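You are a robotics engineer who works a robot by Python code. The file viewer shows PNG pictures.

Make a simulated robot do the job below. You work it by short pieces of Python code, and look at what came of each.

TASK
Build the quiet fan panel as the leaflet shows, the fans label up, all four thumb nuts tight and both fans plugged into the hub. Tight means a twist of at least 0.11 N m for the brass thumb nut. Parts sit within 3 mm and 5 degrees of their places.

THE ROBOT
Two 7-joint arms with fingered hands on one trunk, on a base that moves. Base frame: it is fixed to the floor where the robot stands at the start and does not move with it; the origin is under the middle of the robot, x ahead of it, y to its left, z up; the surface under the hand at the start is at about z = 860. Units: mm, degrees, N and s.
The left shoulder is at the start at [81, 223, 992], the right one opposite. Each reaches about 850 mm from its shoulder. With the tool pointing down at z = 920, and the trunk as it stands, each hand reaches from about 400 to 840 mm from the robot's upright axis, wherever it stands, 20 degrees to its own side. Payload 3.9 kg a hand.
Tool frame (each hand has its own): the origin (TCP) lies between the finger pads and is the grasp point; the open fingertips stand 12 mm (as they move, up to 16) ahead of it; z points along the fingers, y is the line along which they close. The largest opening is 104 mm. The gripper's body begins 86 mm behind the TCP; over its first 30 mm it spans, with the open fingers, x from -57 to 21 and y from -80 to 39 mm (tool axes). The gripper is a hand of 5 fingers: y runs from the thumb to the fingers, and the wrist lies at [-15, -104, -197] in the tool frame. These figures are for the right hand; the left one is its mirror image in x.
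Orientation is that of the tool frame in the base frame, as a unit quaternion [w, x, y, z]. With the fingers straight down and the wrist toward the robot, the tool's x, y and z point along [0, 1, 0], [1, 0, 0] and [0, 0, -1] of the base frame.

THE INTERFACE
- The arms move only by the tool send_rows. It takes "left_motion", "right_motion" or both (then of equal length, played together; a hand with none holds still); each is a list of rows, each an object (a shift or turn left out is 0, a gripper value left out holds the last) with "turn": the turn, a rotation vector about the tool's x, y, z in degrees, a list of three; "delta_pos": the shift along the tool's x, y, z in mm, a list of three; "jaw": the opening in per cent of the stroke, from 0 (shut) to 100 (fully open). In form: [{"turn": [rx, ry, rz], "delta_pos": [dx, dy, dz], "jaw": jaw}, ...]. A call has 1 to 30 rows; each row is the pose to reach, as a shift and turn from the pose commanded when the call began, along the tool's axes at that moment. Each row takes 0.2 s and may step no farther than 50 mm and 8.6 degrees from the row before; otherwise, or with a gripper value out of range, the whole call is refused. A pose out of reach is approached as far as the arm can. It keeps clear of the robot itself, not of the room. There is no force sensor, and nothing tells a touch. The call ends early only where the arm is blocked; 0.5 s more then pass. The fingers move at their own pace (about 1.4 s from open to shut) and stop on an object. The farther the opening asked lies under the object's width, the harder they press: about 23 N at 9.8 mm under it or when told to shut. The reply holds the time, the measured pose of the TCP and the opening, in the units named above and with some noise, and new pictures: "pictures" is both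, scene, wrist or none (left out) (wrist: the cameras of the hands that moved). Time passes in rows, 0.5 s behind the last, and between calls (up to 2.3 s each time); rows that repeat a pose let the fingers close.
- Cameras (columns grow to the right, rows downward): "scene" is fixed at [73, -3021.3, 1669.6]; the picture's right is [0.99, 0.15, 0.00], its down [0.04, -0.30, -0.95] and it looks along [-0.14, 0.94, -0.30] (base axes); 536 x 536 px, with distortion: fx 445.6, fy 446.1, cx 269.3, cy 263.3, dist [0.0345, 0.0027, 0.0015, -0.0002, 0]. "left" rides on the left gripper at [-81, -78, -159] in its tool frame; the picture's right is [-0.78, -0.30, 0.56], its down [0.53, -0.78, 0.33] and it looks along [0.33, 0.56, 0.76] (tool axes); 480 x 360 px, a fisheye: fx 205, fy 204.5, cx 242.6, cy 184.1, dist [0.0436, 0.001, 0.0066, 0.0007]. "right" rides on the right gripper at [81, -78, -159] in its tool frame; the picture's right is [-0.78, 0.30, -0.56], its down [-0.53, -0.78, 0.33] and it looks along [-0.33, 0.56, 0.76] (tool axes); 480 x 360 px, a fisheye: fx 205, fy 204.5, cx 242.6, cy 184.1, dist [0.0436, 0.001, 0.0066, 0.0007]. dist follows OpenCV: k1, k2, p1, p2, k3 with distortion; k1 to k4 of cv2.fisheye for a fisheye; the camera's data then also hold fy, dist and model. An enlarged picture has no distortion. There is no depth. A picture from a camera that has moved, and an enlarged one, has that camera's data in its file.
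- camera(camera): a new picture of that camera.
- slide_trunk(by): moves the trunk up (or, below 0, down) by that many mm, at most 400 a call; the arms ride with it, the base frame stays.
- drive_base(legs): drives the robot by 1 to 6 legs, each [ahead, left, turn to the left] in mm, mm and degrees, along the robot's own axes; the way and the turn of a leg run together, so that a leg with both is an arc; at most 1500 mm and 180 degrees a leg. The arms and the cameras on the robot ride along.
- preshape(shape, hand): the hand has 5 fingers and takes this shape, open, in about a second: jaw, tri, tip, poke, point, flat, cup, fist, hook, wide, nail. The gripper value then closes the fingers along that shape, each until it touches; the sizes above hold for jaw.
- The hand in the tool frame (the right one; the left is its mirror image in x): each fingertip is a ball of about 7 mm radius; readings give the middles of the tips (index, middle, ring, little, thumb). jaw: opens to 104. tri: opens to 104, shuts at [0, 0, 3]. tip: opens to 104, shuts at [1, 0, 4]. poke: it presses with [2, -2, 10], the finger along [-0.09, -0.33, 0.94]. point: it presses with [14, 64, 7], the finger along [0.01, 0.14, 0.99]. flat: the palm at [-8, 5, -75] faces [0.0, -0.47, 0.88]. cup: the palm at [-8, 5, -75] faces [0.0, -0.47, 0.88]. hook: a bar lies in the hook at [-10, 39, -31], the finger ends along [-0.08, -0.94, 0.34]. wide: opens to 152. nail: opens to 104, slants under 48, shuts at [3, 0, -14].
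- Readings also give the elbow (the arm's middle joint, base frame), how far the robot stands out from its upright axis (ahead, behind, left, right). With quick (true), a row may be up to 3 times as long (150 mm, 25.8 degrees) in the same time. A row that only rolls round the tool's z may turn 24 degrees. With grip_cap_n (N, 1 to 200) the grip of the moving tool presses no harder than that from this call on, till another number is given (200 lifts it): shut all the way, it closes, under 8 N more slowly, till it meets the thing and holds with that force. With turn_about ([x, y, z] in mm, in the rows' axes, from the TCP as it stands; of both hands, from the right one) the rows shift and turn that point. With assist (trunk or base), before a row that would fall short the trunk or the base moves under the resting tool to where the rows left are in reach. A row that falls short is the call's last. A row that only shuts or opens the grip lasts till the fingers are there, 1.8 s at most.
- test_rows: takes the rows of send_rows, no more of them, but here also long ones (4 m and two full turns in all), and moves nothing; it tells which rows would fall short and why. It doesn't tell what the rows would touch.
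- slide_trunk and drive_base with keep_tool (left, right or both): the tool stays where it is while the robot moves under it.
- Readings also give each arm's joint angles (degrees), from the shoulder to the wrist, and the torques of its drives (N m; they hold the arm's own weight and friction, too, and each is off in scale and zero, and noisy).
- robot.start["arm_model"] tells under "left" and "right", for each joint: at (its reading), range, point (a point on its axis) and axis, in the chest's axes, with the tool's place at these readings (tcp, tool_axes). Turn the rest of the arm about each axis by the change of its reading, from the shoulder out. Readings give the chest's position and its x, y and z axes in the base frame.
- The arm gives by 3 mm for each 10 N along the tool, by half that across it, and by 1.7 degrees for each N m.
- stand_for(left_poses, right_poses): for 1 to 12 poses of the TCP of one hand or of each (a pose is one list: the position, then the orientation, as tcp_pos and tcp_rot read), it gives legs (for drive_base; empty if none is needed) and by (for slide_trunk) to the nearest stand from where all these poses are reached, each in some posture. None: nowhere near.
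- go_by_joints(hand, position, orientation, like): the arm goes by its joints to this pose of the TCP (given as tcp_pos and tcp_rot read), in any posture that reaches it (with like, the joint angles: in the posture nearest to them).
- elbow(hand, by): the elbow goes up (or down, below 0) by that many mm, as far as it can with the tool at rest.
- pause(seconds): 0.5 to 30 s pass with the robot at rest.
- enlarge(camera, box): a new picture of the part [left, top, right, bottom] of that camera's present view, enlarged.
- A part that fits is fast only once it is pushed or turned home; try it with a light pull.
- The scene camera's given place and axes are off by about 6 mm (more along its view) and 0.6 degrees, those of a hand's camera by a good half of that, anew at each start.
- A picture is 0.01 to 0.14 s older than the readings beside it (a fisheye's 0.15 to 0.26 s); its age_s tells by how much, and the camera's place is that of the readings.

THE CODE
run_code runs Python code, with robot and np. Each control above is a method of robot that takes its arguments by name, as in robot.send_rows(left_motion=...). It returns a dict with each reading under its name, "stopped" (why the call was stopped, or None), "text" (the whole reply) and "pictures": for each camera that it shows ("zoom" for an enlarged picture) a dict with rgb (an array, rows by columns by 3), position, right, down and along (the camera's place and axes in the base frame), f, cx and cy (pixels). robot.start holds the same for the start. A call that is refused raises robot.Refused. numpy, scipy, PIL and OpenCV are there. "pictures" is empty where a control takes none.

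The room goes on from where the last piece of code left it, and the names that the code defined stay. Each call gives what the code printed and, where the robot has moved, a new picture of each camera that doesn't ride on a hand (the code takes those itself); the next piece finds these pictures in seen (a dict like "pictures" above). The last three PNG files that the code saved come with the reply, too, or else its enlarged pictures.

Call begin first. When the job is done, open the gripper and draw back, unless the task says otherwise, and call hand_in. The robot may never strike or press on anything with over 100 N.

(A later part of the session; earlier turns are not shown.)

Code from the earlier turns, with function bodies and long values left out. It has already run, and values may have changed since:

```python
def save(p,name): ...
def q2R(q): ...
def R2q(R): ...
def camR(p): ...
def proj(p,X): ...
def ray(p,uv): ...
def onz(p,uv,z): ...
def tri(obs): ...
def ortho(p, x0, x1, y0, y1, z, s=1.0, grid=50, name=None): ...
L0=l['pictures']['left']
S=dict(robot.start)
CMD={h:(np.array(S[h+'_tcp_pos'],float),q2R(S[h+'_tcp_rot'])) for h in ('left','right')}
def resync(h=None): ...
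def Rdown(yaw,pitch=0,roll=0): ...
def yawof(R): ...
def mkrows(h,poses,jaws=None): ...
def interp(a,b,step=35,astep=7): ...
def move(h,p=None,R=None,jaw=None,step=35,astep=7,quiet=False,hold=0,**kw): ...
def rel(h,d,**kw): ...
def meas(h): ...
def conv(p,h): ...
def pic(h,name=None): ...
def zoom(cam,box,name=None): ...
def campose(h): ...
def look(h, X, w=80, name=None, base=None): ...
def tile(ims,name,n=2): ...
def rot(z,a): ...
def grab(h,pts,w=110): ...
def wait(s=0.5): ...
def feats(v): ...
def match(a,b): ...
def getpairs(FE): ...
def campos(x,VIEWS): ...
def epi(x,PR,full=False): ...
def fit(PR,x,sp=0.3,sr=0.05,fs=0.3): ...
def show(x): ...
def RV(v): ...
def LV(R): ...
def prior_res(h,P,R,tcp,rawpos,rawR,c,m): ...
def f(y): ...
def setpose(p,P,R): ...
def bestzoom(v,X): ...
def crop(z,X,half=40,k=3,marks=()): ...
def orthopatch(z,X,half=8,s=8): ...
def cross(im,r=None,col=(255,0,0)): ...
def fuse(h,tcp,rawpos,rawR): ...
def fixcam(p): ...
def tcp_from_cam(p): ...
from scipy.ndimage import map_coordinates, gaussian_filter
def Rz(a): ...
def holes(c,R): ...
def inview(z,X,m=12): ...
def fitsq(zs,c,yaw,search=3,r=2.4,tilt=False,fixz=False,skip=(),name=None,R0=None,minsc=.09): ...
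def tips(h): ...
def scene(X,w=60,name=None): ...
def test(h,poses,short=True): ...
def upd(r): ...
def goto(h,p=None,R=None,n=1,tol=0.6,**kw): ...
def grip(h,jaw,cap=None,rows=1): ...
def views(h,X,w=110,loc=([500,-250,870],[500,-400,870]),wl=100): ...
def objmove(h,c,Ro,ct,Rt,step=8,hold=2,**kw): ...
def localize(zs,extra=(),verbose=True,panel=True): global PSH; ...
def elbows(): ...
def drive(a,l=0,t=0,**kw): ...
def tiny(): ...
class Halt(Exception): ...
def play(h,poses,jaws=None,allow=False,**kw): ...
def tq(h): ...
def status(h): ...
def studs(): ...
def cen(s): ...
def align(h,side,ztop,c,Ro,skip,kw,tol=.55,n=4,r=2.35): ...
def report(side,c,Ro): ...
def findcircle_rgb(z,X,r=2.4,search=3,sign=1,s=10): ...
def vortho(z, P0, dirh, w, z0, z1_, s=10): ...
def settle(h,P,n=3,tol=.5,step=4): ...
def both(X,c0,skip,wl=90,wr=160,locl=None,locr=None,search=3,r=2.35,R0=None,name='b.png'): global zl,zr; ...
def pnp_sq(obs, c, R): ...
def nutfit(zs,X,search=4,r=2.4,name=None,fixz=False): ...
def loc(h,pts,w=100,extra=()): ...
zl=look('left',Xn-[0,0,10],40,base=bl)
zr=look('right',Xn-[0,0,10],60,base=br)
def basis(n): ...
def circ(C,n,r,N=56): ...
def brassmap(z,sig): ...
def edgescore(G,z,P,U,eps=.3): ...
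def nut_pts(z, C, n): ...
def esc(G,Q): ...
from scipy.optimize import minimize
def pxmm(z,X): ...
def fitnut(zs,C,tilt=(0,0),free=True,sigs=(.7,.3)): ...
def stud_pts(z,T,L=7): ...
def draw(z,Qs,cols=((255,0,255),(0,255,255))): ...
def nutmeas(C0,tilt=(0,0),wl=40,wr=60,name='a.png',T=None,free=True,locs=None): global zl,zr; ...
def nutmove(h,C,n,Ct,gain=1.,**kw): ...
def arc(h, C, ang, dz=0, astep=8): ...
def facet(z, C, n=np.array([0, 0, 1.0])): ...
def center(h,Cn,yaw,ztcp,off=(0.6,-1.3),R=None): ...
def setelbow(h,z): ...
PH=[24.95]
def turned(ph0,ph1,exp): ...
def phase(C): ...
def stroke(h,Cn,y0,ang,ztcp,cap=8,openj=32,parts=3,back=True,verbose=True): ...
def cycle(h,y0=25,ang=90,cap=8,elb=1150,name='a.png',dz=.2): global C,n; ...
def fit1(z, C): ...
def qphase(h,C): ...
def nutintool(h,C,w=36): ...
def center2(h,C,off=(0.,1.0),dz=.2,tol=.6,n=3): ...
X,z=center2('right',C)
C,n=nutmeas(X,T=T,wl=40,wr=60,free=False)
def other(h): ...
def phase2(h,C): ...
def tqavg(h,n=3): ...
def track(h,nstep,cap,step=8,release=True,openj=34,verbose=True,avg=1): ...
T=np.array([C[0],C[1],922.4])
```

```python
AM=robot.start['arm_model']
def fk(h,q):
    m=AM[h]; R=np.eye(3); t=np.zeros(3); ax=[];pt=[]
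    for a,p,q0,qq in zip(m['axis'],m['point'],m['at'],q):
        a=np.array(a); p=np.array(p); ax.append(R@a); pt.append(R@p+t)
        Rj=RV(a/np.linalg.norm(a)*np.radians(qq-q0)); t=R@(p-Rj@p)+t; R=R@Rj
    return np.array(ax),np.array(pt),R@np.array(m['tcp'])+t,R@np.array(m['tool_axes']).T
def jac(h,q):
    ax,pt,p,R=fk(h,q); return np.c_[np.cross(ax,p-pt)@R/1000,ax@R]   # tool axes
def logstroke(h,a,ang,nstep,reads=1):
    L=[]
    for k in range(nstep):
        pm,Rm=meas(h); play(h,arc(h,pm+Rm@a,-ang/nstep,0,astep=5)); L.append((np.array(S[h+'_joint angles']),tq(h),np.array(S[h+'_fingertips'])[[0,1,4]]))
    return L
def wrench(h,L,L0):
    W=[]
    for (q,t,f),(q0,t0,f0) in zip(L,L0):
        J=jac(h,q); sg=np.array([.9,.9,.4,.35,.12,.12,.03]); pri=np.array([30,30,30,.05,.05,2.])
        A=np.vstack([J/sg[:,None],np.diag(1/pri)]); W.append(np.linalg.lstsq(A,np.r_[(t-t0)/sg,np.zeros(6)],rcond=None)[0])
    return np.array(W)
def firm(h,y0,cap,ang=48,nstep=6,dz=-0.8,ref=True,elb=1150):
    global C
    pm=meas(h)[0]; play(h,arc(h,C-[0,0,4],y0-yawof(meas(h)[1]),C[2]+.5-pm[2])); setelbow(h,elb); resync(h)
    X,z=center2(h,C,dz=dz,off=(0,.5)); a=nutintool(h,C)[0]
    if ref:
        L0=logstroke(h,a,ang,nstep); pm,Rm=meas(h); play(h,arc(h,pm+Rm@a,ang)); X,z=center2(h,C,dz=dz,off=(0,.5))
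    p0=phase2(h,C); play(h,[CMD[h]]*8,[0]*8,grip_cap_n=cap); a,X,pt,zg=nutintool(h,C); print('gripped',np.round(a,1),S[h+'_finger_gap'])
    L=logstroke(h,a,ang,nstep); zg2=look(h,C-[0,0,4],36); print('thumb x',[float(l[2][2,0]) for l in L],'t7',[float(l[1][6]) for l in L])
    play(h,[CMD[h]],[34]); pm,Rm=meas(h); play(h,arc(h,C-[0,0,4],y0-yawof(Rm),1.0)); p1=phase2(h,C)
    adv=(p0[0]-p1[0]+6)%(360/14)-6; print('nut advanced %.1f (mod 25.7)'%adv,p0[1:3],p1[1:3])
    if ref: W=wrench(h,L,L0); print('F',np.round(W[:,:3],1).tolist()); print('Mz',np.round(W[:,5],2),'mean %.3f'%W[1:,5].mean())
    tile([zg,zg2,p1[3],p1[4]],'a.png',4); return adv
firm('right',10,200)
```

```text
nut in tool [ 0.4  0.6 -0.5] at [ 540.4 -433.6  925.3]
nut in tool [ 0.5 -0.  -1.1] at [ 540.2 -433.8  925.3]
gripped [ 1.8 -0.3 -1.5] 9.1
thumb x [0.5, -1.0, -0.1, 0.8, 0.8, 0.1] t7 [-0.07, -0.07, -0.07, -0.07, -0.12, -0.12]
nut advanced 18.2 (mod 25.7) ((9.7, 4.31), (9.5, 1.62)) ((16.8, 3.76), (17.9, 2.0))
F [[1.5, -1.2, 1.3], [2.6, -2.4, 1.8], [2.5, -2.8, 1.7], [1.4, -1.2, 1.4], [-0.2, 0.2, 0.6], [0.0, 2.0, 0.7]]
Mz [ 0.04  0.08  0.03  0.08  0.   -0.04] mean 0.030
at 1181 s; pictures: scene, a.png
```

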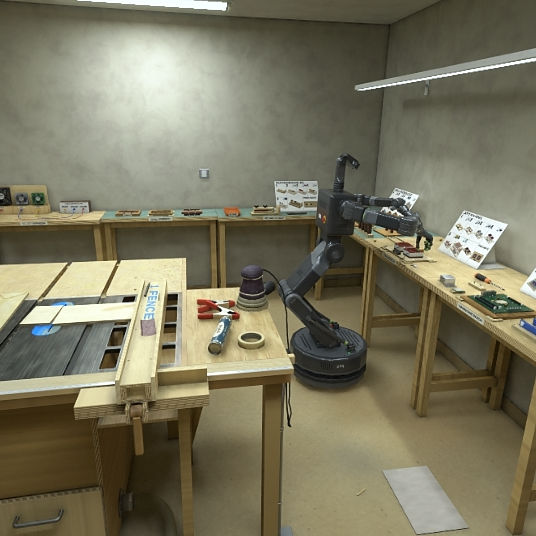

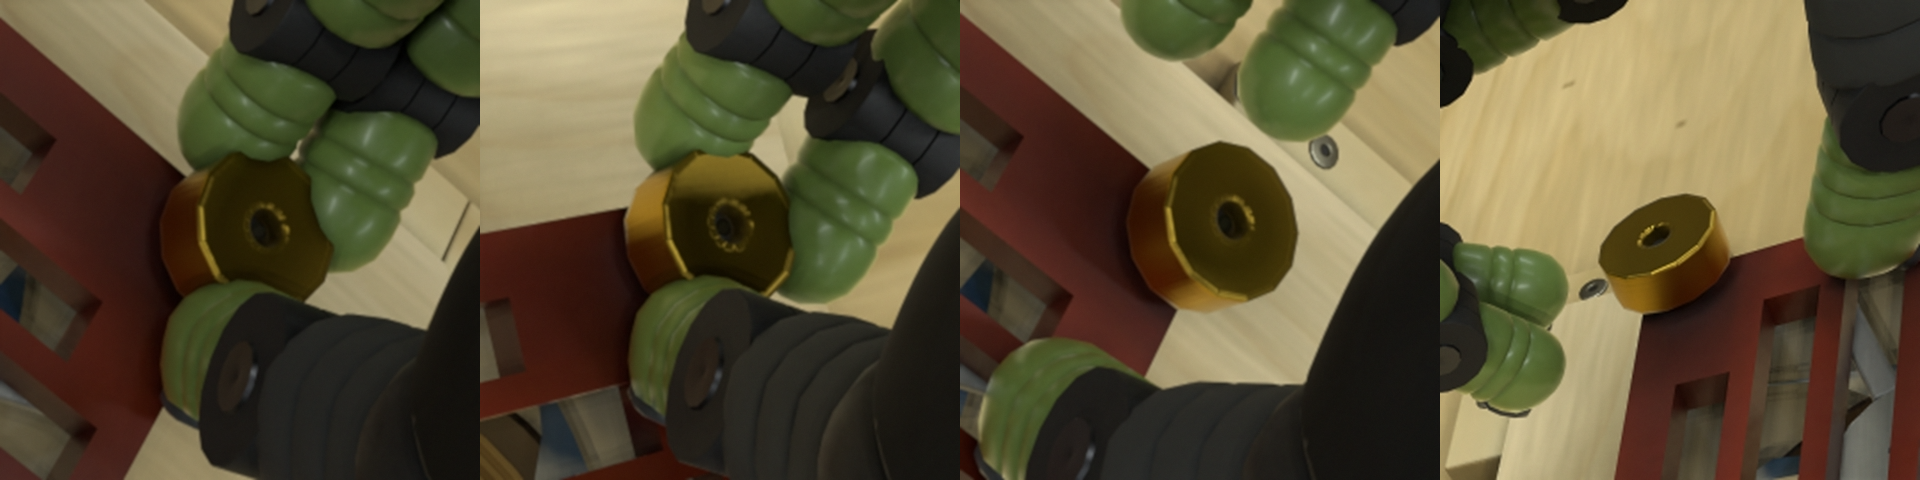

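```python
def nudge(h,ang,cap=200,dz=-0.8,openj=30):
    X,z=center2(h,C,dz=dz,off=(0,.5),tol=1.0); p0=phase2(h,C)
    play(h,[CMD[h]]*6,[0]*6,grip_cap_n=cap); a,X,pt,zg=nutintool(h,C); y0=yawof(meas(h)[1]); t0=tq(h)
    pm,Rm=meas(h); play(h,arc(h,pm+Rm@a,-ang,0,astep=4)); y1=yawof(meas(h)[1]); t1=tq(h)
    play(h,[CMD[h]],[openj]); p1=phase2(h,C); t2=tq(h)
    adv=(p0[0]-p1[0]+6)%(360/14)-6; print('hand %.1f nut %.1f'%(y0-y1,adv),p0[1:3],p1[1:3],'tq',t0[4:],t1[4:],t2[4:]); return adv
for k in range(3): nudge('right',14)
tiny()
```

```text
nut in tool [-6.4  2.2  2.5] at [ 544.2 -439.1  925.3]
hand 14.0 nut -0.5 ((15.3, 3.02), (23.2, 0.87)) ((16.5, 4.13), (18.0, 1.85)) tq [-0.07 -0.45 -0.11] [-0.47 -0.2  -0.12] [-0.45 -0.25 -0.16]
nut in tool [ 3.2 -0.8 -1.5] at [ 539.7 -430.2  925.3]
hand 13.8 nut 14.9 ((16.5, 3.59), (17.6, 1.76)) ((2.0, 5.67), (1.8, 3.71)) tq [-0.82  0.22 -0.18] [ 0.48  1.15 -0.3 ] [-0.47 -0.06 -0.12]
nut in tool [ 0.1  1.1 -0.3] at [ 538.9 -433.6  925.3]
hand 13.6 nut 17.6 ((1.9, 5.74), (1.8, 3.6)) ((10.2, 3.82), (8.9, 0.99)) tq [-0.79 -0.05 -0.12] [-0.61  0.12 -0.15] [-0.48 -0.04 -0.17]
at 1209 s; pictures: scene, t.png
```

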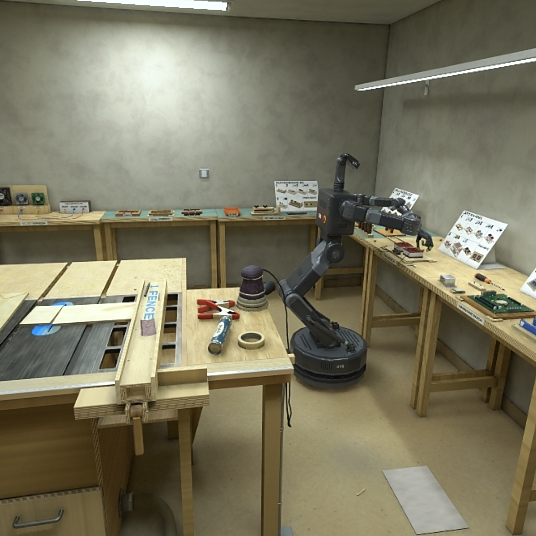

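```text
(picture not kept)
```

```python
def fit1(z,C,rng=4.5):
    n=np.array([0,0,1.]); v=C-z['position']; v/=np.linalg.norm(v)
    a=np.cross(v,n); a/=np.linalg.norm(a); b=np.cross(v,a); k=pxmm(z,C)
    im=z['rgb'].astype(float); s=im.sum(2)+1
    brass=((im[...,0]>=im[...,1]*1.02)&(im[...,1]>im[...,0]*.45)&(im[...,2]<.42*im[...,1])&(im[...,0]>25)).astype(np.float32)
    Q0=nut_pts(z,C,n); u0=proj(z,C); da=proj(z,C+a)-u0; db=proj(z,C+b)-u0
    inner=proj(z,np.vstack([circ(C,n,r,24)[0] for r in (4,6,7.8)])); G=brassmap(z,.45*k); best=None
    for i in np.arange(-rng,rng+.1,.5):
        for j in np.arange(-rng,rng+.1,.5):
            d=i*da+j*db; Q=Q0.copy(); Q[:,:2]+=d; P=inner+d
            sc=esc(G,Q)*(.5+map_coordinates(brass,[P[:,1],P[:,0]],order=0).mean())
            if best is None or sc>best[0]: best=(sc,i,j)
    w=np.array(best[1:]); G=brassmap(z,.25*k); f=lambda w:-esc(G,nut_pts(z,C+a*w[0]+b*w[1],n))
    w=minimize(f,w,method='Nelder-Mead',options=dict(initial_simplex=np.vstack([w,w+np.eye(2)*.25]),xatol=.02,fatol=1e-5)).x
    return C+a*w[0]+b*w[1]
play('right',arc('right',C-[0,0,4],20-yawof(meas('right')[1]),2)); grip('right',34)
C,n=nutmeas(np.array([539.3,-433.3,925.3]),T=T,wl=30,wr=45,free=False,name=None)
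zs_=scene(C,7)
tile([draw(z,[nut_pts(z,fit1(z,C+[2,-2,0]),n)]) for z in (zl,zr)]+[zs_],'a.png',3)
```

```text
right t 1211.7 pos [ 539.3 -434.1  927.4] err [-1.   0.8  0.7] [ 0.3 -0.2 -0.1] yaw 19.5 gap 34.4 J [82, 52, -88, 108, -122, 57, -134] elb [ 261 -727 1150]
inl 63 17 nut top [ 539.65 -432.85  924.57] tilt [-0.1  0. ] bottom-tip [ 0.32 -0.62 -9.83]
at 1212 s; pictures: scene, a.png
```

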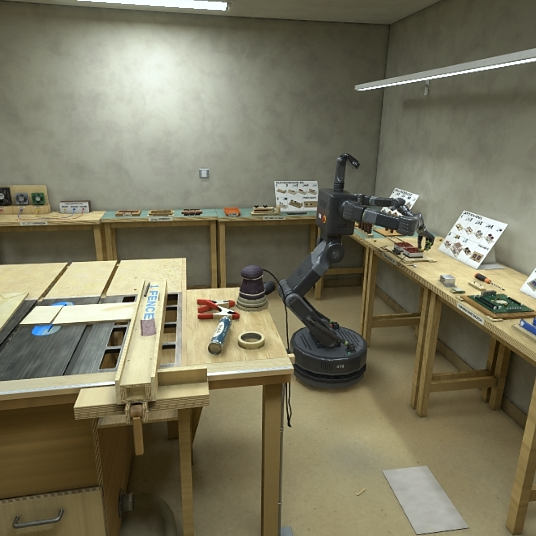

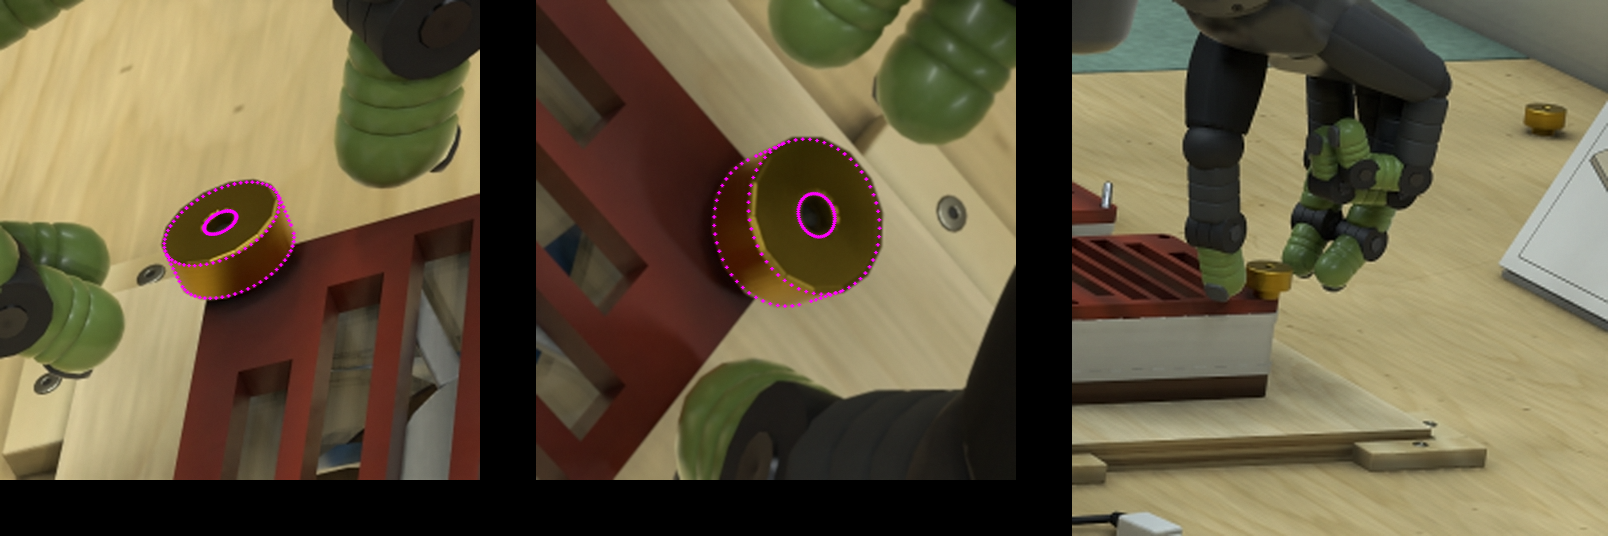

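```python
C[2]=925.0
def longstroke(h,y0,ang,cap=200,dz=-0.3,elb=1150,nstep=3,log=True):
    pm=meas(h)[0]
    if abs(y0-yawof(meas(h)[1]))>3: play(h,arc(h,C-[0,0,4],y0-yawof(meas(h)[1]),C[2]+.5-pm[2]))
    if elb and abs(S[h+'_elbow'][2]-elb)>25: setelbow(h,elb); resync(h)
    X,z=center2(h,C,dz=dz,off=(0,.5),tol=.9); C[:2]=X[:2]
    play(h,[CMD[h]]*6,[0]*6,grip_cap_n=cap); a=nutintool(h,C)[0]
    if np.linalg.norm(a[:2]-[0,.5])>3: print('odd',a); a=np.array([0,.5,0])
    L=logstroke(h,a,ang,nstep)
    if log: print('   long: fingers x',[l[2][:,0].tolist() for l in L],'tq',[l[1][4:].tolist() for l in L])
    play(h,[CMD[h]],[32]); return L
for k in range(3):
    longstroke('right',25,60)
    if nudge('right',14,dz=-.3)<5: break
tiny()
```

```text
nut in tool [0.1 0.6 0.2] at [ 540.3 -433.4  925. ]
   long: fingers x [[8.6, -7.6, -3.4], [7.5, -10.3, -0.3], [7.5, -10.3, -0.3]] tq [[-0.24, -0.43, -0.11], [-0.64, -0.26, -0.08], [-0.57, -0.08, -0.05]]
nut in tool [ 0.4  0.5 -0.9] at [ 540.2 -431.1  925. ]
hand 14.2 nut 7.9 ((15.1, 3.59), (15.8, 1.59)) ((7.6, 3.43), (7.1, 1.35)) tq [-0.73 -0.27 -0.08] [-0.63 -0.32  0.01] [-0.44  0.18 -0.14]
nut in tool [ 0.4  1.5 -0.1] at [ 541.7 -431.9  925. ]
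   long: fingers x [[9.5, -10.0, -2.7], [6.7, -8.5, -3.1], [11.6, -11.0, -1.4]] tq [[-0.34, -0.46, -0.09], [-0.41, -0.53, 0.01], [-0.92, -0.84, 0.04]]
nut in tool [-0.2  0.1  0.6] at [ 540.5 -430.   925. ]
hand 14.0 nut -0.2 ((23.1, 5.49), (23.3, 3.14)) ((23.1, 4.95), (23.7, 3.04)) tq [-0.39  0.19 -0.18] [-0.29  0.49 -0.15] [-0.42  0.13 -0.14]
at 1248 s; pictures: scene, t.png
```

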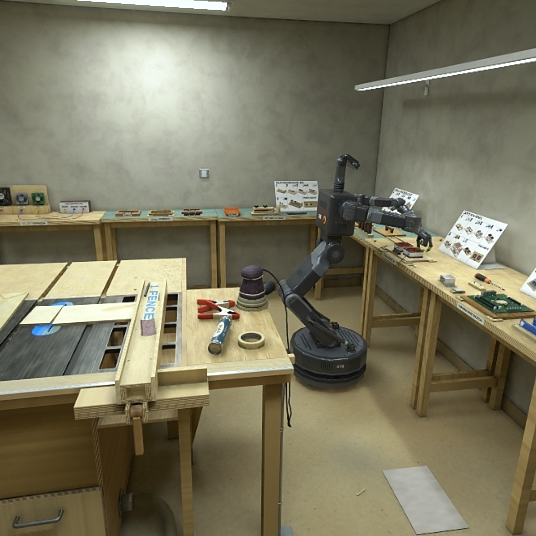

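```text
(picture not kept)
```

```python
firm('right',20,200,ang=48,nstep=6,dz=-.5)
```

```text
nut in tool [-0.   0.8 -0.2] at [ 541.6 -432.4  925. ]
nut in tool [ 0.7 -1.  -2.4] at [ 539.5 -431.9  925. ]
gripped [ 1.7  0.4 -1.8] 5.8
thumb x [-2.0, -4.4, -3.0, -4.4, -3.9, -3.9] t7 [-0.02, 0.01, 0.1, 0.05, 0.05, 0.19]
nut advanced 10.1 (mod 25.7) ((23.0, 5.46), (23.4, 3.13)) ((13.5, 3.52), (11.6, 1.19))
F [[1.2, 1.7, -3.1], [1.2, 0.2, -3.5], [4.3, 0.9, -1.5], [4.6, 0.1, -0.1], [5.4, -0.3, -1.3], [10.5, -1.8, 0.1]]
Mz [0.07 0.14 0.06 0.05 0.05 0.03] mean 0.066
at 1272 s; pictures: scene, a.png
```

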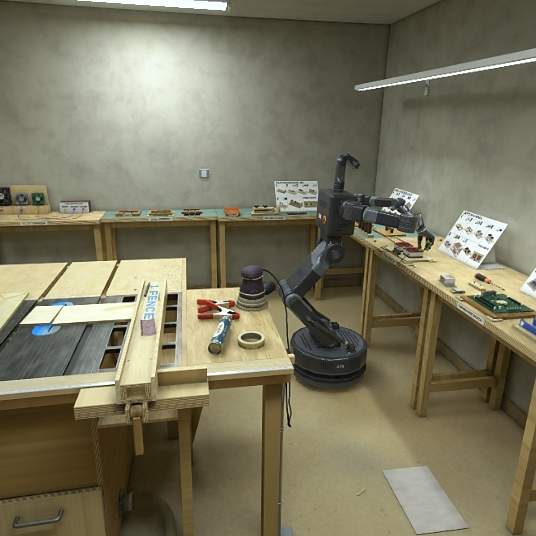

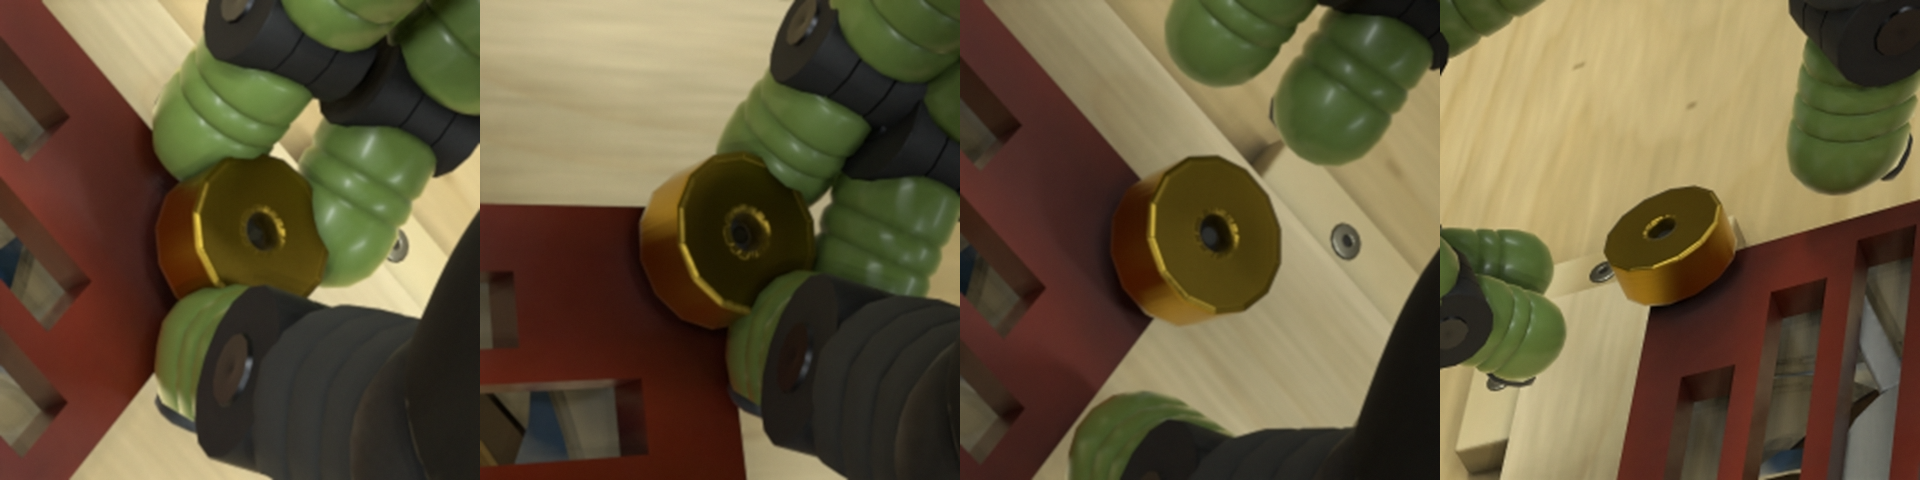

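```python
def fine(h,y0,cap=200,step=5,nstep=6,dz=-.5,off=(-.5,.5),ref=True,elb=1150,openj=32):
    global L0
    pm=meas(h)[0]
    if abs(y0-yawof(meas(h)[1]))>2: play(h,arc(h,C-[0,0,4],y0-yawof(meas(h)[1]),C[2]+.5-pm[2]))
    if elb and abs(S[h+'_elbow'][2]-elb)>25: setelbow(h,elb); resync(h)
    a=np.array([off[0],off[1],0])
    def run():
        ps=arc(h,meas(h)[0]+meas(h)[1]@a,-step*nstep,0,astep=step+1e-6); L=[]
        for p in [CMD[h]]+ps:
            play(h,[p]); L.append([np.array(S[h+'_joint angles']),tq(h),np.array(S[h+'_fingertips'])[[0,1,4]]])
            if abs(L[-1][2][2,0])>6: break
        return L
    if ref:
        X,z=center2(h,C,dz=dz+.5,off=off,tol=1.5); L0=run(); pm,Rm=meas(h); play(h,arc(h,pm+Rm@a,step*nstep+3)); play(h,arc(h,meas(h)[0],-3))
    X,z=center2(h,C,dz=dz,off=off,tol=.6,n=4); C[:2]=X[:2]
    p0=phase2(h,C); play(h,[CMD[h]]*8,[0]*8,grip_cap_n=cap); a1,X,pt,zg=nutintool(h,C); print('gripped',np.round(a1,1),S[h+'_finger_gap'])
    L=run(); a2,X,pt,zg2=nutintool(h,C); W=wrench(h,L,L0)
    for l,w in zip(L,W): print('  ',l[2].tolist(),'F',np.round(w[:3],1),'Mz %.2f'%w[5])
    play(h,[CMD[h]],[openj]); p1=phase2(h,C)
    adv=(p0[0]-p1[0]+6)%(360/14)-6; print('end nut in tool',np.round(a2,1),'advanced %.1f (mod 25.7)'%adv,p0[1:3],p1[1:3])
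    tile([zg,zg2],'a.png',2); return adv
fine('right',15)
```

```text
nut in tool [-0.4  1.1  1.8] at [ 541.4 -431.8  925. ]
nut in tool [-0.8  0.1 -0.1] at [ 541.2 -431.4  925. ]
gripped [-0.8 -0.3 -0.6] 8.7
   [[9.5, 9.3, 3.3], [-10.4, 8.8, 1.9], [0.1, -13.8, 3.6]] F [-1.  -0.4 -1.4] Mz -0.00
   [[9.5, 9.3, 3.3], [-10.4, 8.8, 1.9], [-1.2, -14.1, 2.7]] F [-1.4  0.2 -0.3] Mz 0.02
   [[9.5, 9.3, 3.3], [-10.1, 10.1, 2.6], [-1.9, -13.5, 2.2]] F [-0.6 -0.9  0.6] Mz 0.01
   [[9.0, 8.7, 4.4], [-9.2, 10.2, 3.9], [-3.5, -12.8, 1.7]] F [ 0.1 -0.8  0.7] Mz 0.06
   [[8.0, 8.8, 4.3], [-13.1, 5.3, 2.4], [-3.7, -12.1, 1.5]] F [ 0.3  1.5 -1.3] Mz 0.03
   [[8.0, 8.8, 4.3], [-12.4, 7.3, 1.8], [-2.8, -13.0, 2.0]] F [ 0.8  1.5 -1.8] Mz 0.03
   [[8.7, 10.0, 3.7], [-12.4, 7.3, 1.8], [-2.5, -12.4, 1.9]] F [ 0.3  0.9 -1.2] Mz 0.07
end nut in tool [-1.1  1.6 -0.5] advanced 12.3 (mod 25.7) ((12.2, 3.72), (12.1, 0.94)) ((25.6, 6.02), (25.6, 4.18))
at 1292 s; pictures: scene, a.png
```

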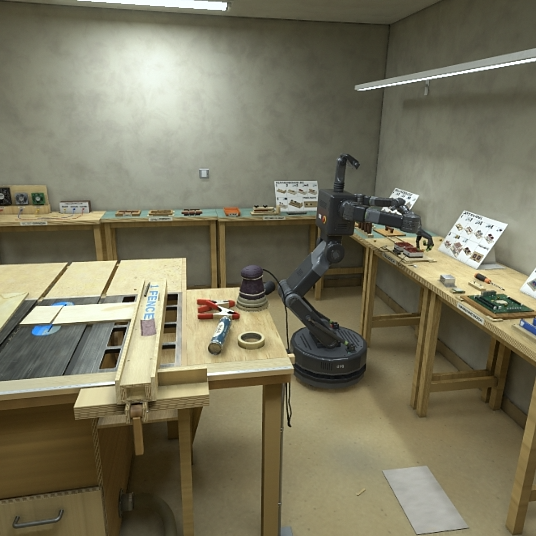

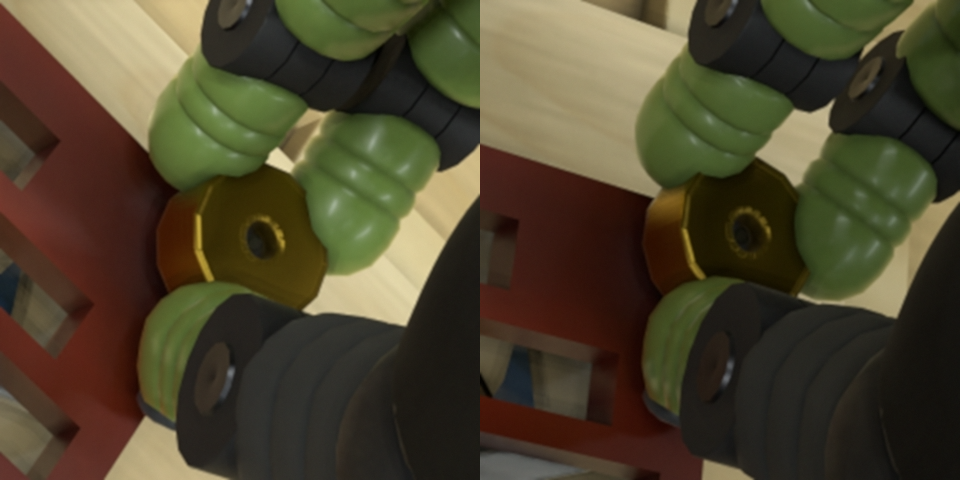

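```python
def shot(h,y0,ang=24,cap=200,dz=-.5,off=(0,.5),elb=1150,openj=32,rows=3,name=None):
    pm=meas(h)[0]
    if abs(y0-yawof(meas(h)[1]))>2: play(h,arc(h,C-[0,0,4],y0-yawof(meas(h)[1]),C[2]+dz-pm[2]))
    if elb and abs(S[h+'_elbow'][2]-elb)>25: setelbow(h,elb); resync(h)
    X,z=center2(h,C,dz=dz,off=off,tol=.8,n=3); C[:2]=X[:2]
    p0=qphase(h,C)[0]; play(h,[CMD[h]]*6,[0]*6,grip_cap_n=cap); q0=np.array(S[h+'_joint angles']); t0=tq(h); g=S[h+'_finger_gap']
    play(h,arc(h,meas(h)[0]+meas(h)[1]@[off[0],off[1],0],-ang,0,astep=ang/rows+1e-6)); q1=np.array(S[h+'_joint angles']); t1=tq(h); f=np.array(S[h+'_fingertips'])[[0,1,4]]
    play(h,[CMD[h]],[openj]); t2=tq(h); p1,z,_=qphase(h,C)
    W=wrench(h,[(q1,t1,0)],[(q1,t2,0)])[0]
    adv=(p0[0]-p1[0]+4)%(360/14)-4; print('   advanced %.1f'%adv,p0,p1,'gap',g,f[:,:2].tolist(),'F',np.round(W[:3],1),'Mz %.2f'%W[5],'t7',t0[6],t1[6],t2[6]); return adv
for k in range(5): shot('right',0)
tiny()
```

```text
nut in tool [-0.5  0.1 -0.6] at [ 542.2 -431.9  925. ]
   advanced 1.5 (25.6, 5.67) (24.1, 5.13) gap 4.7 [[7.5, 7.2], [-10.0, 7.7], [-5.2, -12.8]] F [0.3 1.1 1.2] Mz 0.08 t7 -0.15 -0.07 -0.15
nut in tool [-1.9  0.5 -0.5] at [ 542.3 -433.7  925. ]
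   advanced 0.2 (25.1, 5.28) (24.9, 6.01) gap 0.0 [[9.3, 15.2], [-9.5, -11.2], [1.1, -18.7]] F [-2.4 10.2  2.5] Mz 0.22 t7 -0.46 -0.17 -0.37
nut in tool [-1.2  1.2 -0.5] at [ 542.5 -433.8  925. ]
   advanced 0.2 (25.2, 5.49) (25.0, 5.45) gap 0.1 [[11.9, 10.8], [-9.8, -11.7], [0.3, -21.2]] F [-2.3 11.5  1.8] Mz 0.15 t7 -0.48 -0.13 -0.3
nut in tool [-0.5  0.7 -0.4] at [ 541. -434.  925.]
   advanced -1.2 (25.3, 5.71) (0.8, 6.02) gap 0.0 [[7.9, 10.2], [-9.4, -10.8], [5.1, -14.2]] F [-7.3 14.8  0.5] Mz 0.05 t7 -0.46 -0.18 -0.14
nut in tool [0.3 1.2 0.3] at [ 541.8 -432.8  925. ]
   advanced 0.5 (1.0, 5.33) (0.5, 5.83) gap 6.4 [[10.3, 10.1], [-7.8, 9.4], [-3.7, -11.2]] F [ 0.2  1.2 -0.9] Mz 0.07 t7 -0.1 -0.07 -0.15
at 1338 s; pictures: scene, t.png
```

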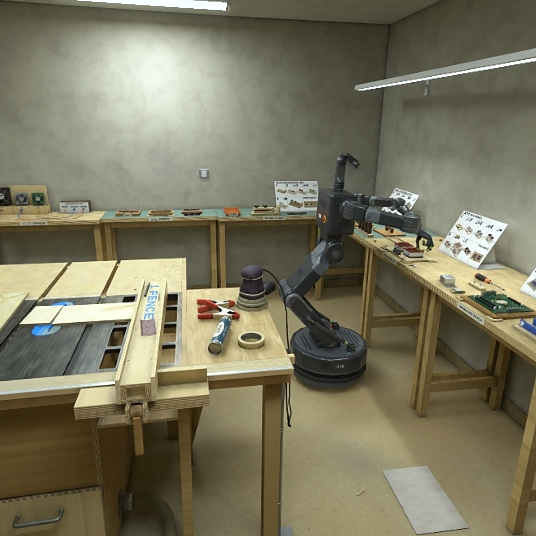

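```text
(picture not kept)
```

```python
def reshape(h,shape,jaw,yaw):
    resync(h); rel(h,[0,0,975-meas(h)[0][2]],step=12,quiet=True)
    goto(h,[C[0],C[1],975],Rdown(yaw),n=0,quiet=True); setelbow(h,1165); resync(h)
    upd(robot.preshape(shape=shape,hand=h)); resync(h); play(h,[CMD[h]],[jaw])
    goto(h,[C[0],C[1],938],Rdown(yaw),n=0,step=8,quiet=True)
def fine(h,y0,cap=200,step=5,nstep=6,dz=-.5,off=(-.5,.5),ref=True,elb=1150,openj=32,jaw=0,idx=(0,4),closerows=12):
    global L0,LL
    pm=meas(h)[0]
    if abs(y0-yawof(meas(h)[1]))>2: play(h,arc(h,C-[0,0,4],y0-yawof(meas(h)[1]),C[2]+.5-pm[2]))
    if elb and abs(S[h+'_elbow'][2]-elb)>25: setelbow(h,elb); resync(h)
    a=np.array([off[0],off[1],0])
    def run(check):
        ps=arc(h,meas(h)[0]+meas(h)[1]@a,-step*nstep,0,astep=step+1e-6); L=[]
        for p in [CMD[h]]+ps:
            play(h,interp(CMD[h],p,astep=5)); f=np.array(S[h+'_fingertips'])[list(idx)]; L.append([np.array(S[h+'_joint angles']),tq(h),f])
            if check and (f[0,1]-f[-1,1]<13 or abs((f[0,0]+f[-1,0])/2-off[0])>5): print('   rolling off'); break
        return L
    if ref:
        X,z=center2(h,C,dz=dz+.5,off=off,tol=1.5); L0=run(False); pm,Rm=meas(h); play(h,arc(h,pm+Rm@a,step*nstep+3)); play(h,arc(h,meas(h)[0],-3))
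        if elb and abs(S[h+'_elbow'][2]-elb)>25: setelbow(h,elb); resync(h)
    X,z=center2(h,C,dz=dz,off=off,tol=.6,n=4); C[:2]=X[:2]
    p0=qphase(h,C)[0]; play(h,[CMD[h]]*closerows,[jaw]*closerows,grip_cap_n=cap); a1,X,pt,zg=nutintool(h,C); print('gripped',np.round(a1,1),S[h+'_finger_gap'])
    L=run(True); LL=L; a2,X,pt,zg2=nutintool(h,C); W=wrench(h,L,L0)
    for k,(l,w) in enumerate(zip(L,W)): print('  ',k*step,l[2].tolist(),'F',np.round(w[:3],1),'Mz %.2f'%w[5])
    play(h,[CMD[h]],[openj]); p1=qphase(h,C)[0]
    adv=(p0[0]-p1[0]+4)%(360/14)-4; print('end nut in tool',np.round(a2,1),'advanced %.1f (mod 25.7)'%adv,p0,p1)
    tile([zg,zg2],'a.png',2); return adv
reshape('right','tip',32,15)
fine('right',15,cap=8,step=8,nstep=8,off=(.6,-1.))
```

```text
nut in tool [ 0.9 -1.4  0.1] at [ 541. -433.  925.]
nut in tool [ 0.7 -1.3 -0.6] at [ 541.5 -431.5  925. ]
gripped [ 1.9 -0.9 -0.6] 9.3
   0 [[0.8, 11.9, 3.8], [-0.9, -16.0, 2.3]] F [1.3 0.6 0.2] Mz -0.01
   8 [[1.3, 11.3, 4.7], [-1.9, -16.1, 2.7]] F [ 1.3  0.2 -1.1] Mz 0.07
   16 [[1.3, 11.3, 4.7], [-1.9, -16.1, 2.7]] F [ 1.5 -0.  -0.4] Mz 0.04
   24 [[1.3, 11.3, 4.7], [-2.2, -14.3, 3.1]] F [ 0.9 -0.3 -0.6] Mz 0.05
   32 [[1.3, 11.3, 4.7], [-0.3, -16.2, 3.3]] F [ 1.4  0.8 -0.6] Mz 0.01
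   40 [[1.3, 11.3, 4.7], [-1.3, -16.0, 1.8]] F [3.8 1.5 0. ] Mz 0.00
   48 [[0.8, 9.8, 4.3], [-2.4, -15.8, 2.1]] F [ 3.4  0.8 -0.8] Mz 0.03
   56 [[0.8, 9.8, 4.3], [-2.9, -14.4, 2.7]] F [ 4.3 -0.4 -0.5] Mz 0.09
   64 [[0.8, 11.6, 3.6], [-3.0, -14.8, 1.2]] F [ 5.6 -1.3 -0.5] Mz 0.01
end nut in tool [ 3.2 -1.8 -0. ] advanced 1.5 (mod 25.7) (0.6, 5.58) (24.8, 5.82)
at 1372 s; pictures: scene, a.png
```

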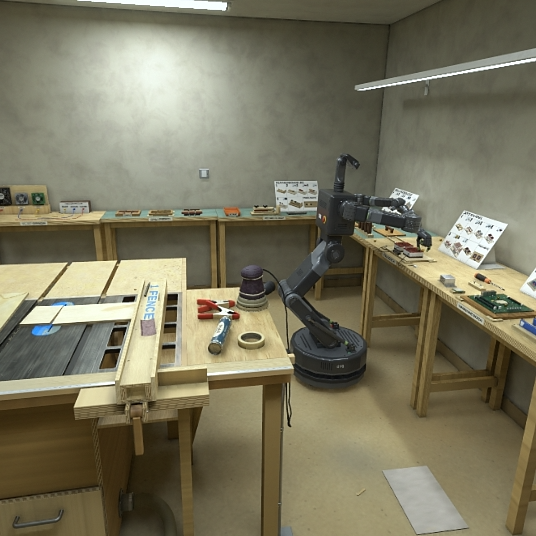

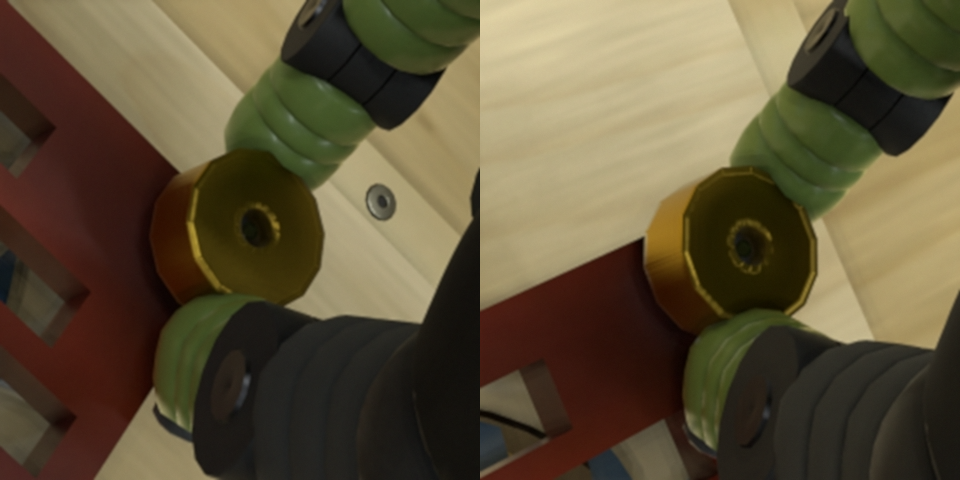

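```python
fine('right',15,cap=200,step=8,nstep=8,off=(-.6,-1.),ref=False,closerows=8)
```

```text
nut in tool [-0.3 -0.5 -0.5] at [ 541.5 -431.7  925. ]
gripped [ 1.8 -0.5 -1.2] 11.7
   0 [[0.5, 12.0, 3.7], [-2.6, -13.9, 2.2]] F [2.6 0.3 0.4] Mz -0.02
   8 [[0.5, 12.0, 3.7], [-3.4, -12.8, 1.1]] F [ 1.6 -0.3 -1.2] Mz 0.08
   16 [[0.5, 11.2, 3.2], [-4.9, -13.5, 1.4]] F [1.9 1.8 0.5] Mz 0.04
   24 [[0.5, 11.2, 3.2], [-2.3, -13.7, 2.0]] F [2.2 1.2 1.5] Mz 0.04
   32 [[0.5, 11.2, 3.2], [-2.3, -13.7, 2.0]] F [1.3 0.9 1.1] Mz 0.01
   40 [[0.4, 10.7, 3.8], [2.1, -13.5, 3.1]] F [2.1 0.9 1.3] Mz 0.07
   48 [[0.4, 10.7, 3.8], [-0.1, -13.9, 2.2]] F [ 1.3 -0.5  0.1] Mz 0.10
   56 [[0.4, 10.7, 3.8], [-1.1, -13.4, 2.9]] F [1.8 1.6 0.8] Mz 0.14
   64 [[0.4, 10.7, 3.8], [-1.5, -14.1, 3.5]] F [ 1.1 -0.5  0.2] Mz 0.15
end nut in tool [-0.7  0.1 -0.2] advanced 8.0 (mod 25.7) (24.9, 5.68) (16.9, 3.79)
at 1388 s; pictures: scene, a.png
```

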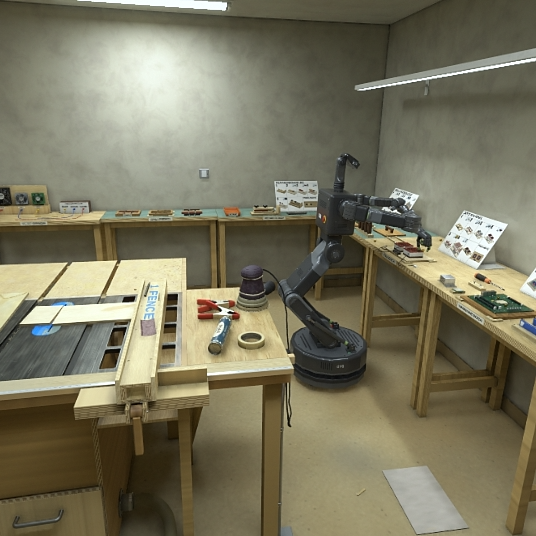

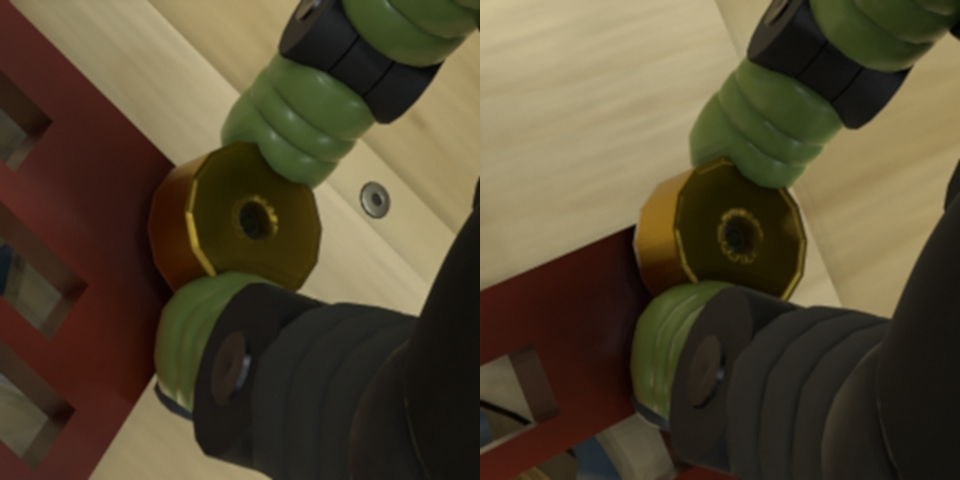

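```python
def facet(z,C,mask=None):
    s=16; im=np.log(orthopatch(z,C-[0,0,.25],11,s).astype(float)+12); N=im.shape[0]; c0=(N-1)/2
    t=np.linspace(0,2*np.pi,280,endpoint=False); rr=np.arange(7.6,9.8,.04)
    yy=c0-np.outer(np.cos(t),rr)*s; xx=c0-np.outer(np.sin(t),rr)*s
    P=np.stack([map_coordinates(gaussian_filter(im[...,k],1.0),[yy,xx],order=1) for k in range(3)],-1)
    g=np.linalg.norm(np.gradient(P,axis=1),axis=2); g=g/(g.max(1,keepdims=True)+.01)
    w=np.ones(len(t)) if mask is None else np.clip((abs(np.sin(t-np.radians(mask)))-.62)/.15,0,1)
    best=[];h=np.pi/14
    for ph in np.arange(0,360/14,360/14/36):
        d=(t-np.radians(ph))%(2*h)-h; sag=8.8*np.cos(h)/np.cos(d)-8.65
        A=np.stack([np.interp(rr,rr-sag[i],g[i]) for i in range(len(t))])
        B=gaussian_filter(A,(7,0),mode=('wrap','nearest')); best.append(((B**2).sum(1)*w).sum())
    best=np.array(best); a=np.arange(len(best))*360/14/36; zc=(best*np.exp(1j*np.radians(a*14))).sum()
    return round(float(np.degrees(np.angle(zc))/14%(360/14)),1),round(float(abs(zc)/best.sum()*100),2)
def fine(h,y0,cap=200,step=8,nstep=8,dz=-.5,off=(-.6,-1.),ref=True,elb=1150,openj=32,jaw=0,idx=(0,4),closerows=8,verbose=True):
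    global L0,LL
    pm=meas(h)[0]
    if abs(y0-yawof(meas(h)[1]))>2: play(h,arc(h,C-[0,0,4],y0-yawof(meas(h)[1]),C[2]+.5-pm[2]))
    if elb and abs(S[h+'_elbow'][2]-elb)>25: setelbow(h,elb); resync(h)
    a=np.array([off[0],off[1],0]); ims=[]
    def run(check):
        ps=arc(h,meas(h)[0]+meas(h)[1]@a,-step*nstep,0,astep=step+1e-6); L=[]; corr=np.zeros(3)
        for p in [CMD[h]]+ps:
            play(h,interp(CMD[h],(p[0]+corr,p[1]),astep=5)); f=np.array(S[h+'_fingertips'])[list(idx)]; L.append([np.array(S[h+'_joint angles']),tq(h),f])
            if check:
                z=look(h,C-[0,0,4],36); Cq=fit1(z,C); X=onz(z,proj(z,Cq),C[2]); pt,Rt=tcp_from_cam(z); at=Rt.T@(X-pt)
                L[-1]+=[facet(z,Cq,yawof(Rt)),at]; ims.append(z['rgb'][120:360,120:360])
                if abs(at[0]-off[0])<6: corr=corr+Rt[:,0]*(at[0]-off[0])*.5
                if f[0,1]-f[-1,1]<13 or abs((f[0,0]+f[-1,0])/2-off[0])>5: print('   rolling off'); break
        return L
    if ref:
        X,z=center2(h,C,dz=dz+.5,off=off,tol=1.5); L0=run(False); pm,Rm=meas(h); play(h,arc(h,pm+Rm@a,step*nstep+3)); play(h,arc(h,meas(h)[0],-3))
        if elb and abs(S[h+'_elbow'][2]-elb)>25: setelbow(h,elb); resync(h)
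    X,z=center2(h,C,dz=dz,off=off,tol=.7,n=4); C[:2]=X[:2]
    p0=qphase(h,C)[0]; play(h,[CMD[h]]*closerows,[jaw]*closerows,grip_cap_n=cap)
    L=run(True); LL=L; W=wrench(h,[l[:3] for l in L],[l[:3] for l in L0]); ph=p0[0]; tot=0; T_=[]
    for k,(l,w) in enumerate(zip(L,W)):
        tot+=(ph-l[3][0]+9)%(360/14)-9; ph=l[3][0]; T_.append(round(tot))
        if verbose: print('  ',k*step,'nut %.1f q%.1f'%(tot,l[3][1]),np.round(l[4],1),l[2][:,:2].tolist(),'F',np.round(w[:3],1),'Mz %.2f'%w[5])
    if not verbose: print('   nut',T_,'Mz',np.round(W[:,5],2).tolist(),'Fx',np.round(W[:,0]).tolist())
    play(h,[CMD[h]],[openj]); p1=qphase(h,C)[0]; tot+=(ph-p1[0]+12.85)%(360/14)-12.85
    print('released: advanced %.1f'%tot,p0,p1)
    tile(ims,'a.png',5); return tot
fine('right',15,ref=True)
```

```text
nut in tool [ 0.7 -1.3 -0.3] at [ 541.2 -431.   925. ]
nut in tool [-0.9 -1.3 -0.8] at [ 541.3 -432.   925. ]
   rolling off
   0 nut -0.3 q3.5 [-3.9 -1.9 -0.6] [[1.6, 9.0], [0.5, -15.5]] F [-2.8 -0.1  0.7] Mz 0.01
   8 nut 3.1 q2.9 [-4.2 -1.3 -0.3] [[1.6, 9.0], [-0.9, -16.8]] F [-5.2 -0.2 -0.7] Mz 0.06
   16 nut 4.4 q2.4 [-4.2 -0.7 -0.5] [[2.4, 5.6], [-1.5, -14.0]] F [-7.3 -0.6 -3. ] Mz 0.16
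   24 nut 3.3 q2.5 [-3.9 -0.4 -0.5] [[2.8, 5.0], [-1.5, -14.0]] F [-9.2  2.  -0.6] Mz 0.09
   32 nut -0.3 q1.3 [ -2.  -10.9   0.2] [[3.7, -3.0], [12.4, 5.9]] F [-11.7  -7.3  -2.4] Mz -0.00
released: advanced 3.8 (16.1, 4.66) (12.3, 4.94)
at 1410 s; pictures: scene, a.png
```

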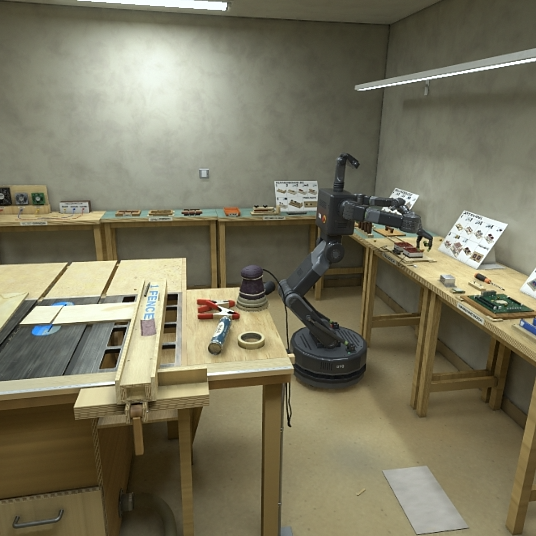

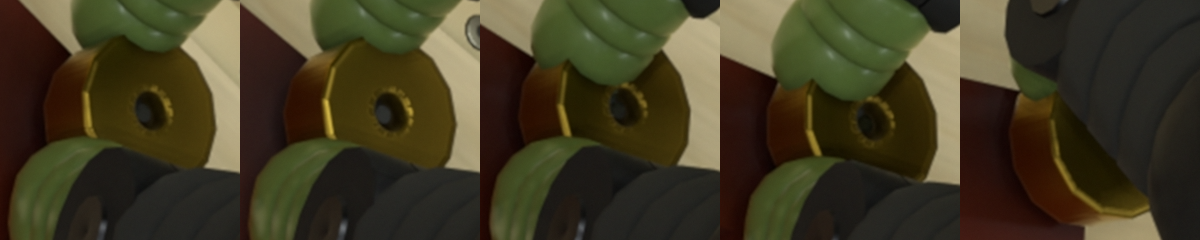

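```python
def twist(h,y0,ang=24,dz=-1.3,off=(0.3,-1.),elb=1150,openj=32,cap=200):
    pm=meas(h)[0]
    if abs(y0-yawof(meas(h)[1]))>2: play(h,arc(h,C-[0,0,4],y0-yawof(meas(h)[1]),C[2]+.3-pm[2]))
    if elb and abs(S[h+'_elbow'][2]-elb)>25: setelbow(h,elb); resync(h)
    X,z=center2(h,C,dz=dz,off=off,tol=.8,n=3); C[:2]=X[:2]
    p0=qphase(h,C)[0]; play(h,[CMD[h]]*5,[0]*5,grip_cap_n=8); play(h,[CMD[h]],[0],grip_cap_n=cap)
    a1=nutintool(h,C)[0]; t0=tq(h)
    play(h,arc(h,meas(h)[0]+meas(h)[1]@[off[0],off[1],0],-ang,0,astep=6)); q1=np.array(S[h+'_joint angles']); t1=tq(h); f=np.array(S[h+'_fingertips'])[[0,4]]
    z=look(h,C-[0,0,4],36); Cq=fit1(z,C); pt,Rt=tcp_from_cam(z); a2=Rt.T@(onz(z,proj(z,Cq),C[2])-pt)
    play(h,[CMD[h]],[openj]); t2=tq(h); p1,_,_=qphase(h,C)
    W=wrench(h,[(q1,t1,0)],[(q1,t2,0)])[0]
    adv=(p0[0]-p1[0]+3)%(360/14)-3; print('   advanced %.1f'%adv,p0,p1,'nut x %.1f %.1f'%(a1[0],a2[0]),f.tolist(),'F',np.round(W[:3],1),'Mz %.2f'%W[5],'t7',t0[6],t1[6],t2[6]); return adv,z['rgb'][120:360,120:360]
R_=[twist('right',y) for y in (0,-20,10,-10,-30)]
tile([r[1] for r in R_],'a.png',5)
```

```text
nut in tool [-0.9 -0.5  0.6] at [ 540.  -433.8  925. ]
   advanced 4.6 (12.2, 4.28) (7.6, 4.77) nut x -1.5 -4.6 [[2.4, 7.9, 3.4], [-3.7, -15.7, 1.9]] F [-5.  -1.2  0.1] Mz 0.05 t7 -0.23 -0.31 -0.16
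nut in tool [ 0.7 -1.2 -0.8] at [ 540.  -433.4  925. ]
   advanced 20.4 (7.5, 4.79) (12.8, 4.54) nut x 1.1 2.7 [[0.4, 10.7, 3.6], [-2.8, -13.9, 2.0]] F [ 1.6 -0.4 -0.2] Mz 0.03 t7 -0.13 -0.1 -0.18
nut in tool [ 0.2 -0.2 -1.7] at [ 541.6 -432.2  925. ]
   advanced -2.9 (13.2, 4.61) (16.1, 4.47) nut x -0.0 1.4 [[0.3, 9.0, 3.1], [-8.7, -12.0, 2.0]] F [ 4.  -1.6 -1.3] Mz 0.05 t7 -0.09 -0.01 -0.18
nut in tool [ 0.9 -0.5 -0.8] at [ 541.1 -432.   925. ]
   advanced 7.3 (16.2, 4.64) (8.9, 4.53) nut x 0.6 -0.7 [[1.7, 10.7, 4.2], [-3.7, -13.4, 3.1]] F [-2.   0.5  0.2] Mz 0.06 t7 -0.17 -0.21 -0.19
nut in tool [ 0.8 -1.2 -0.5] at [ 540.1 -433.9  925. ]
   advanced 0.6 (9.3, 4.77) (8.7, 4.76) nut x 1.5 2.5 [[1.3, 8.8, 3.3], [-5.2, -13.5, 2.0]] F [ 0.6 -0.6  0.7] Mz 0.04 t7 -0.09 -0.13 -0.16
at 1455 s; pictures: scene, a.png
```

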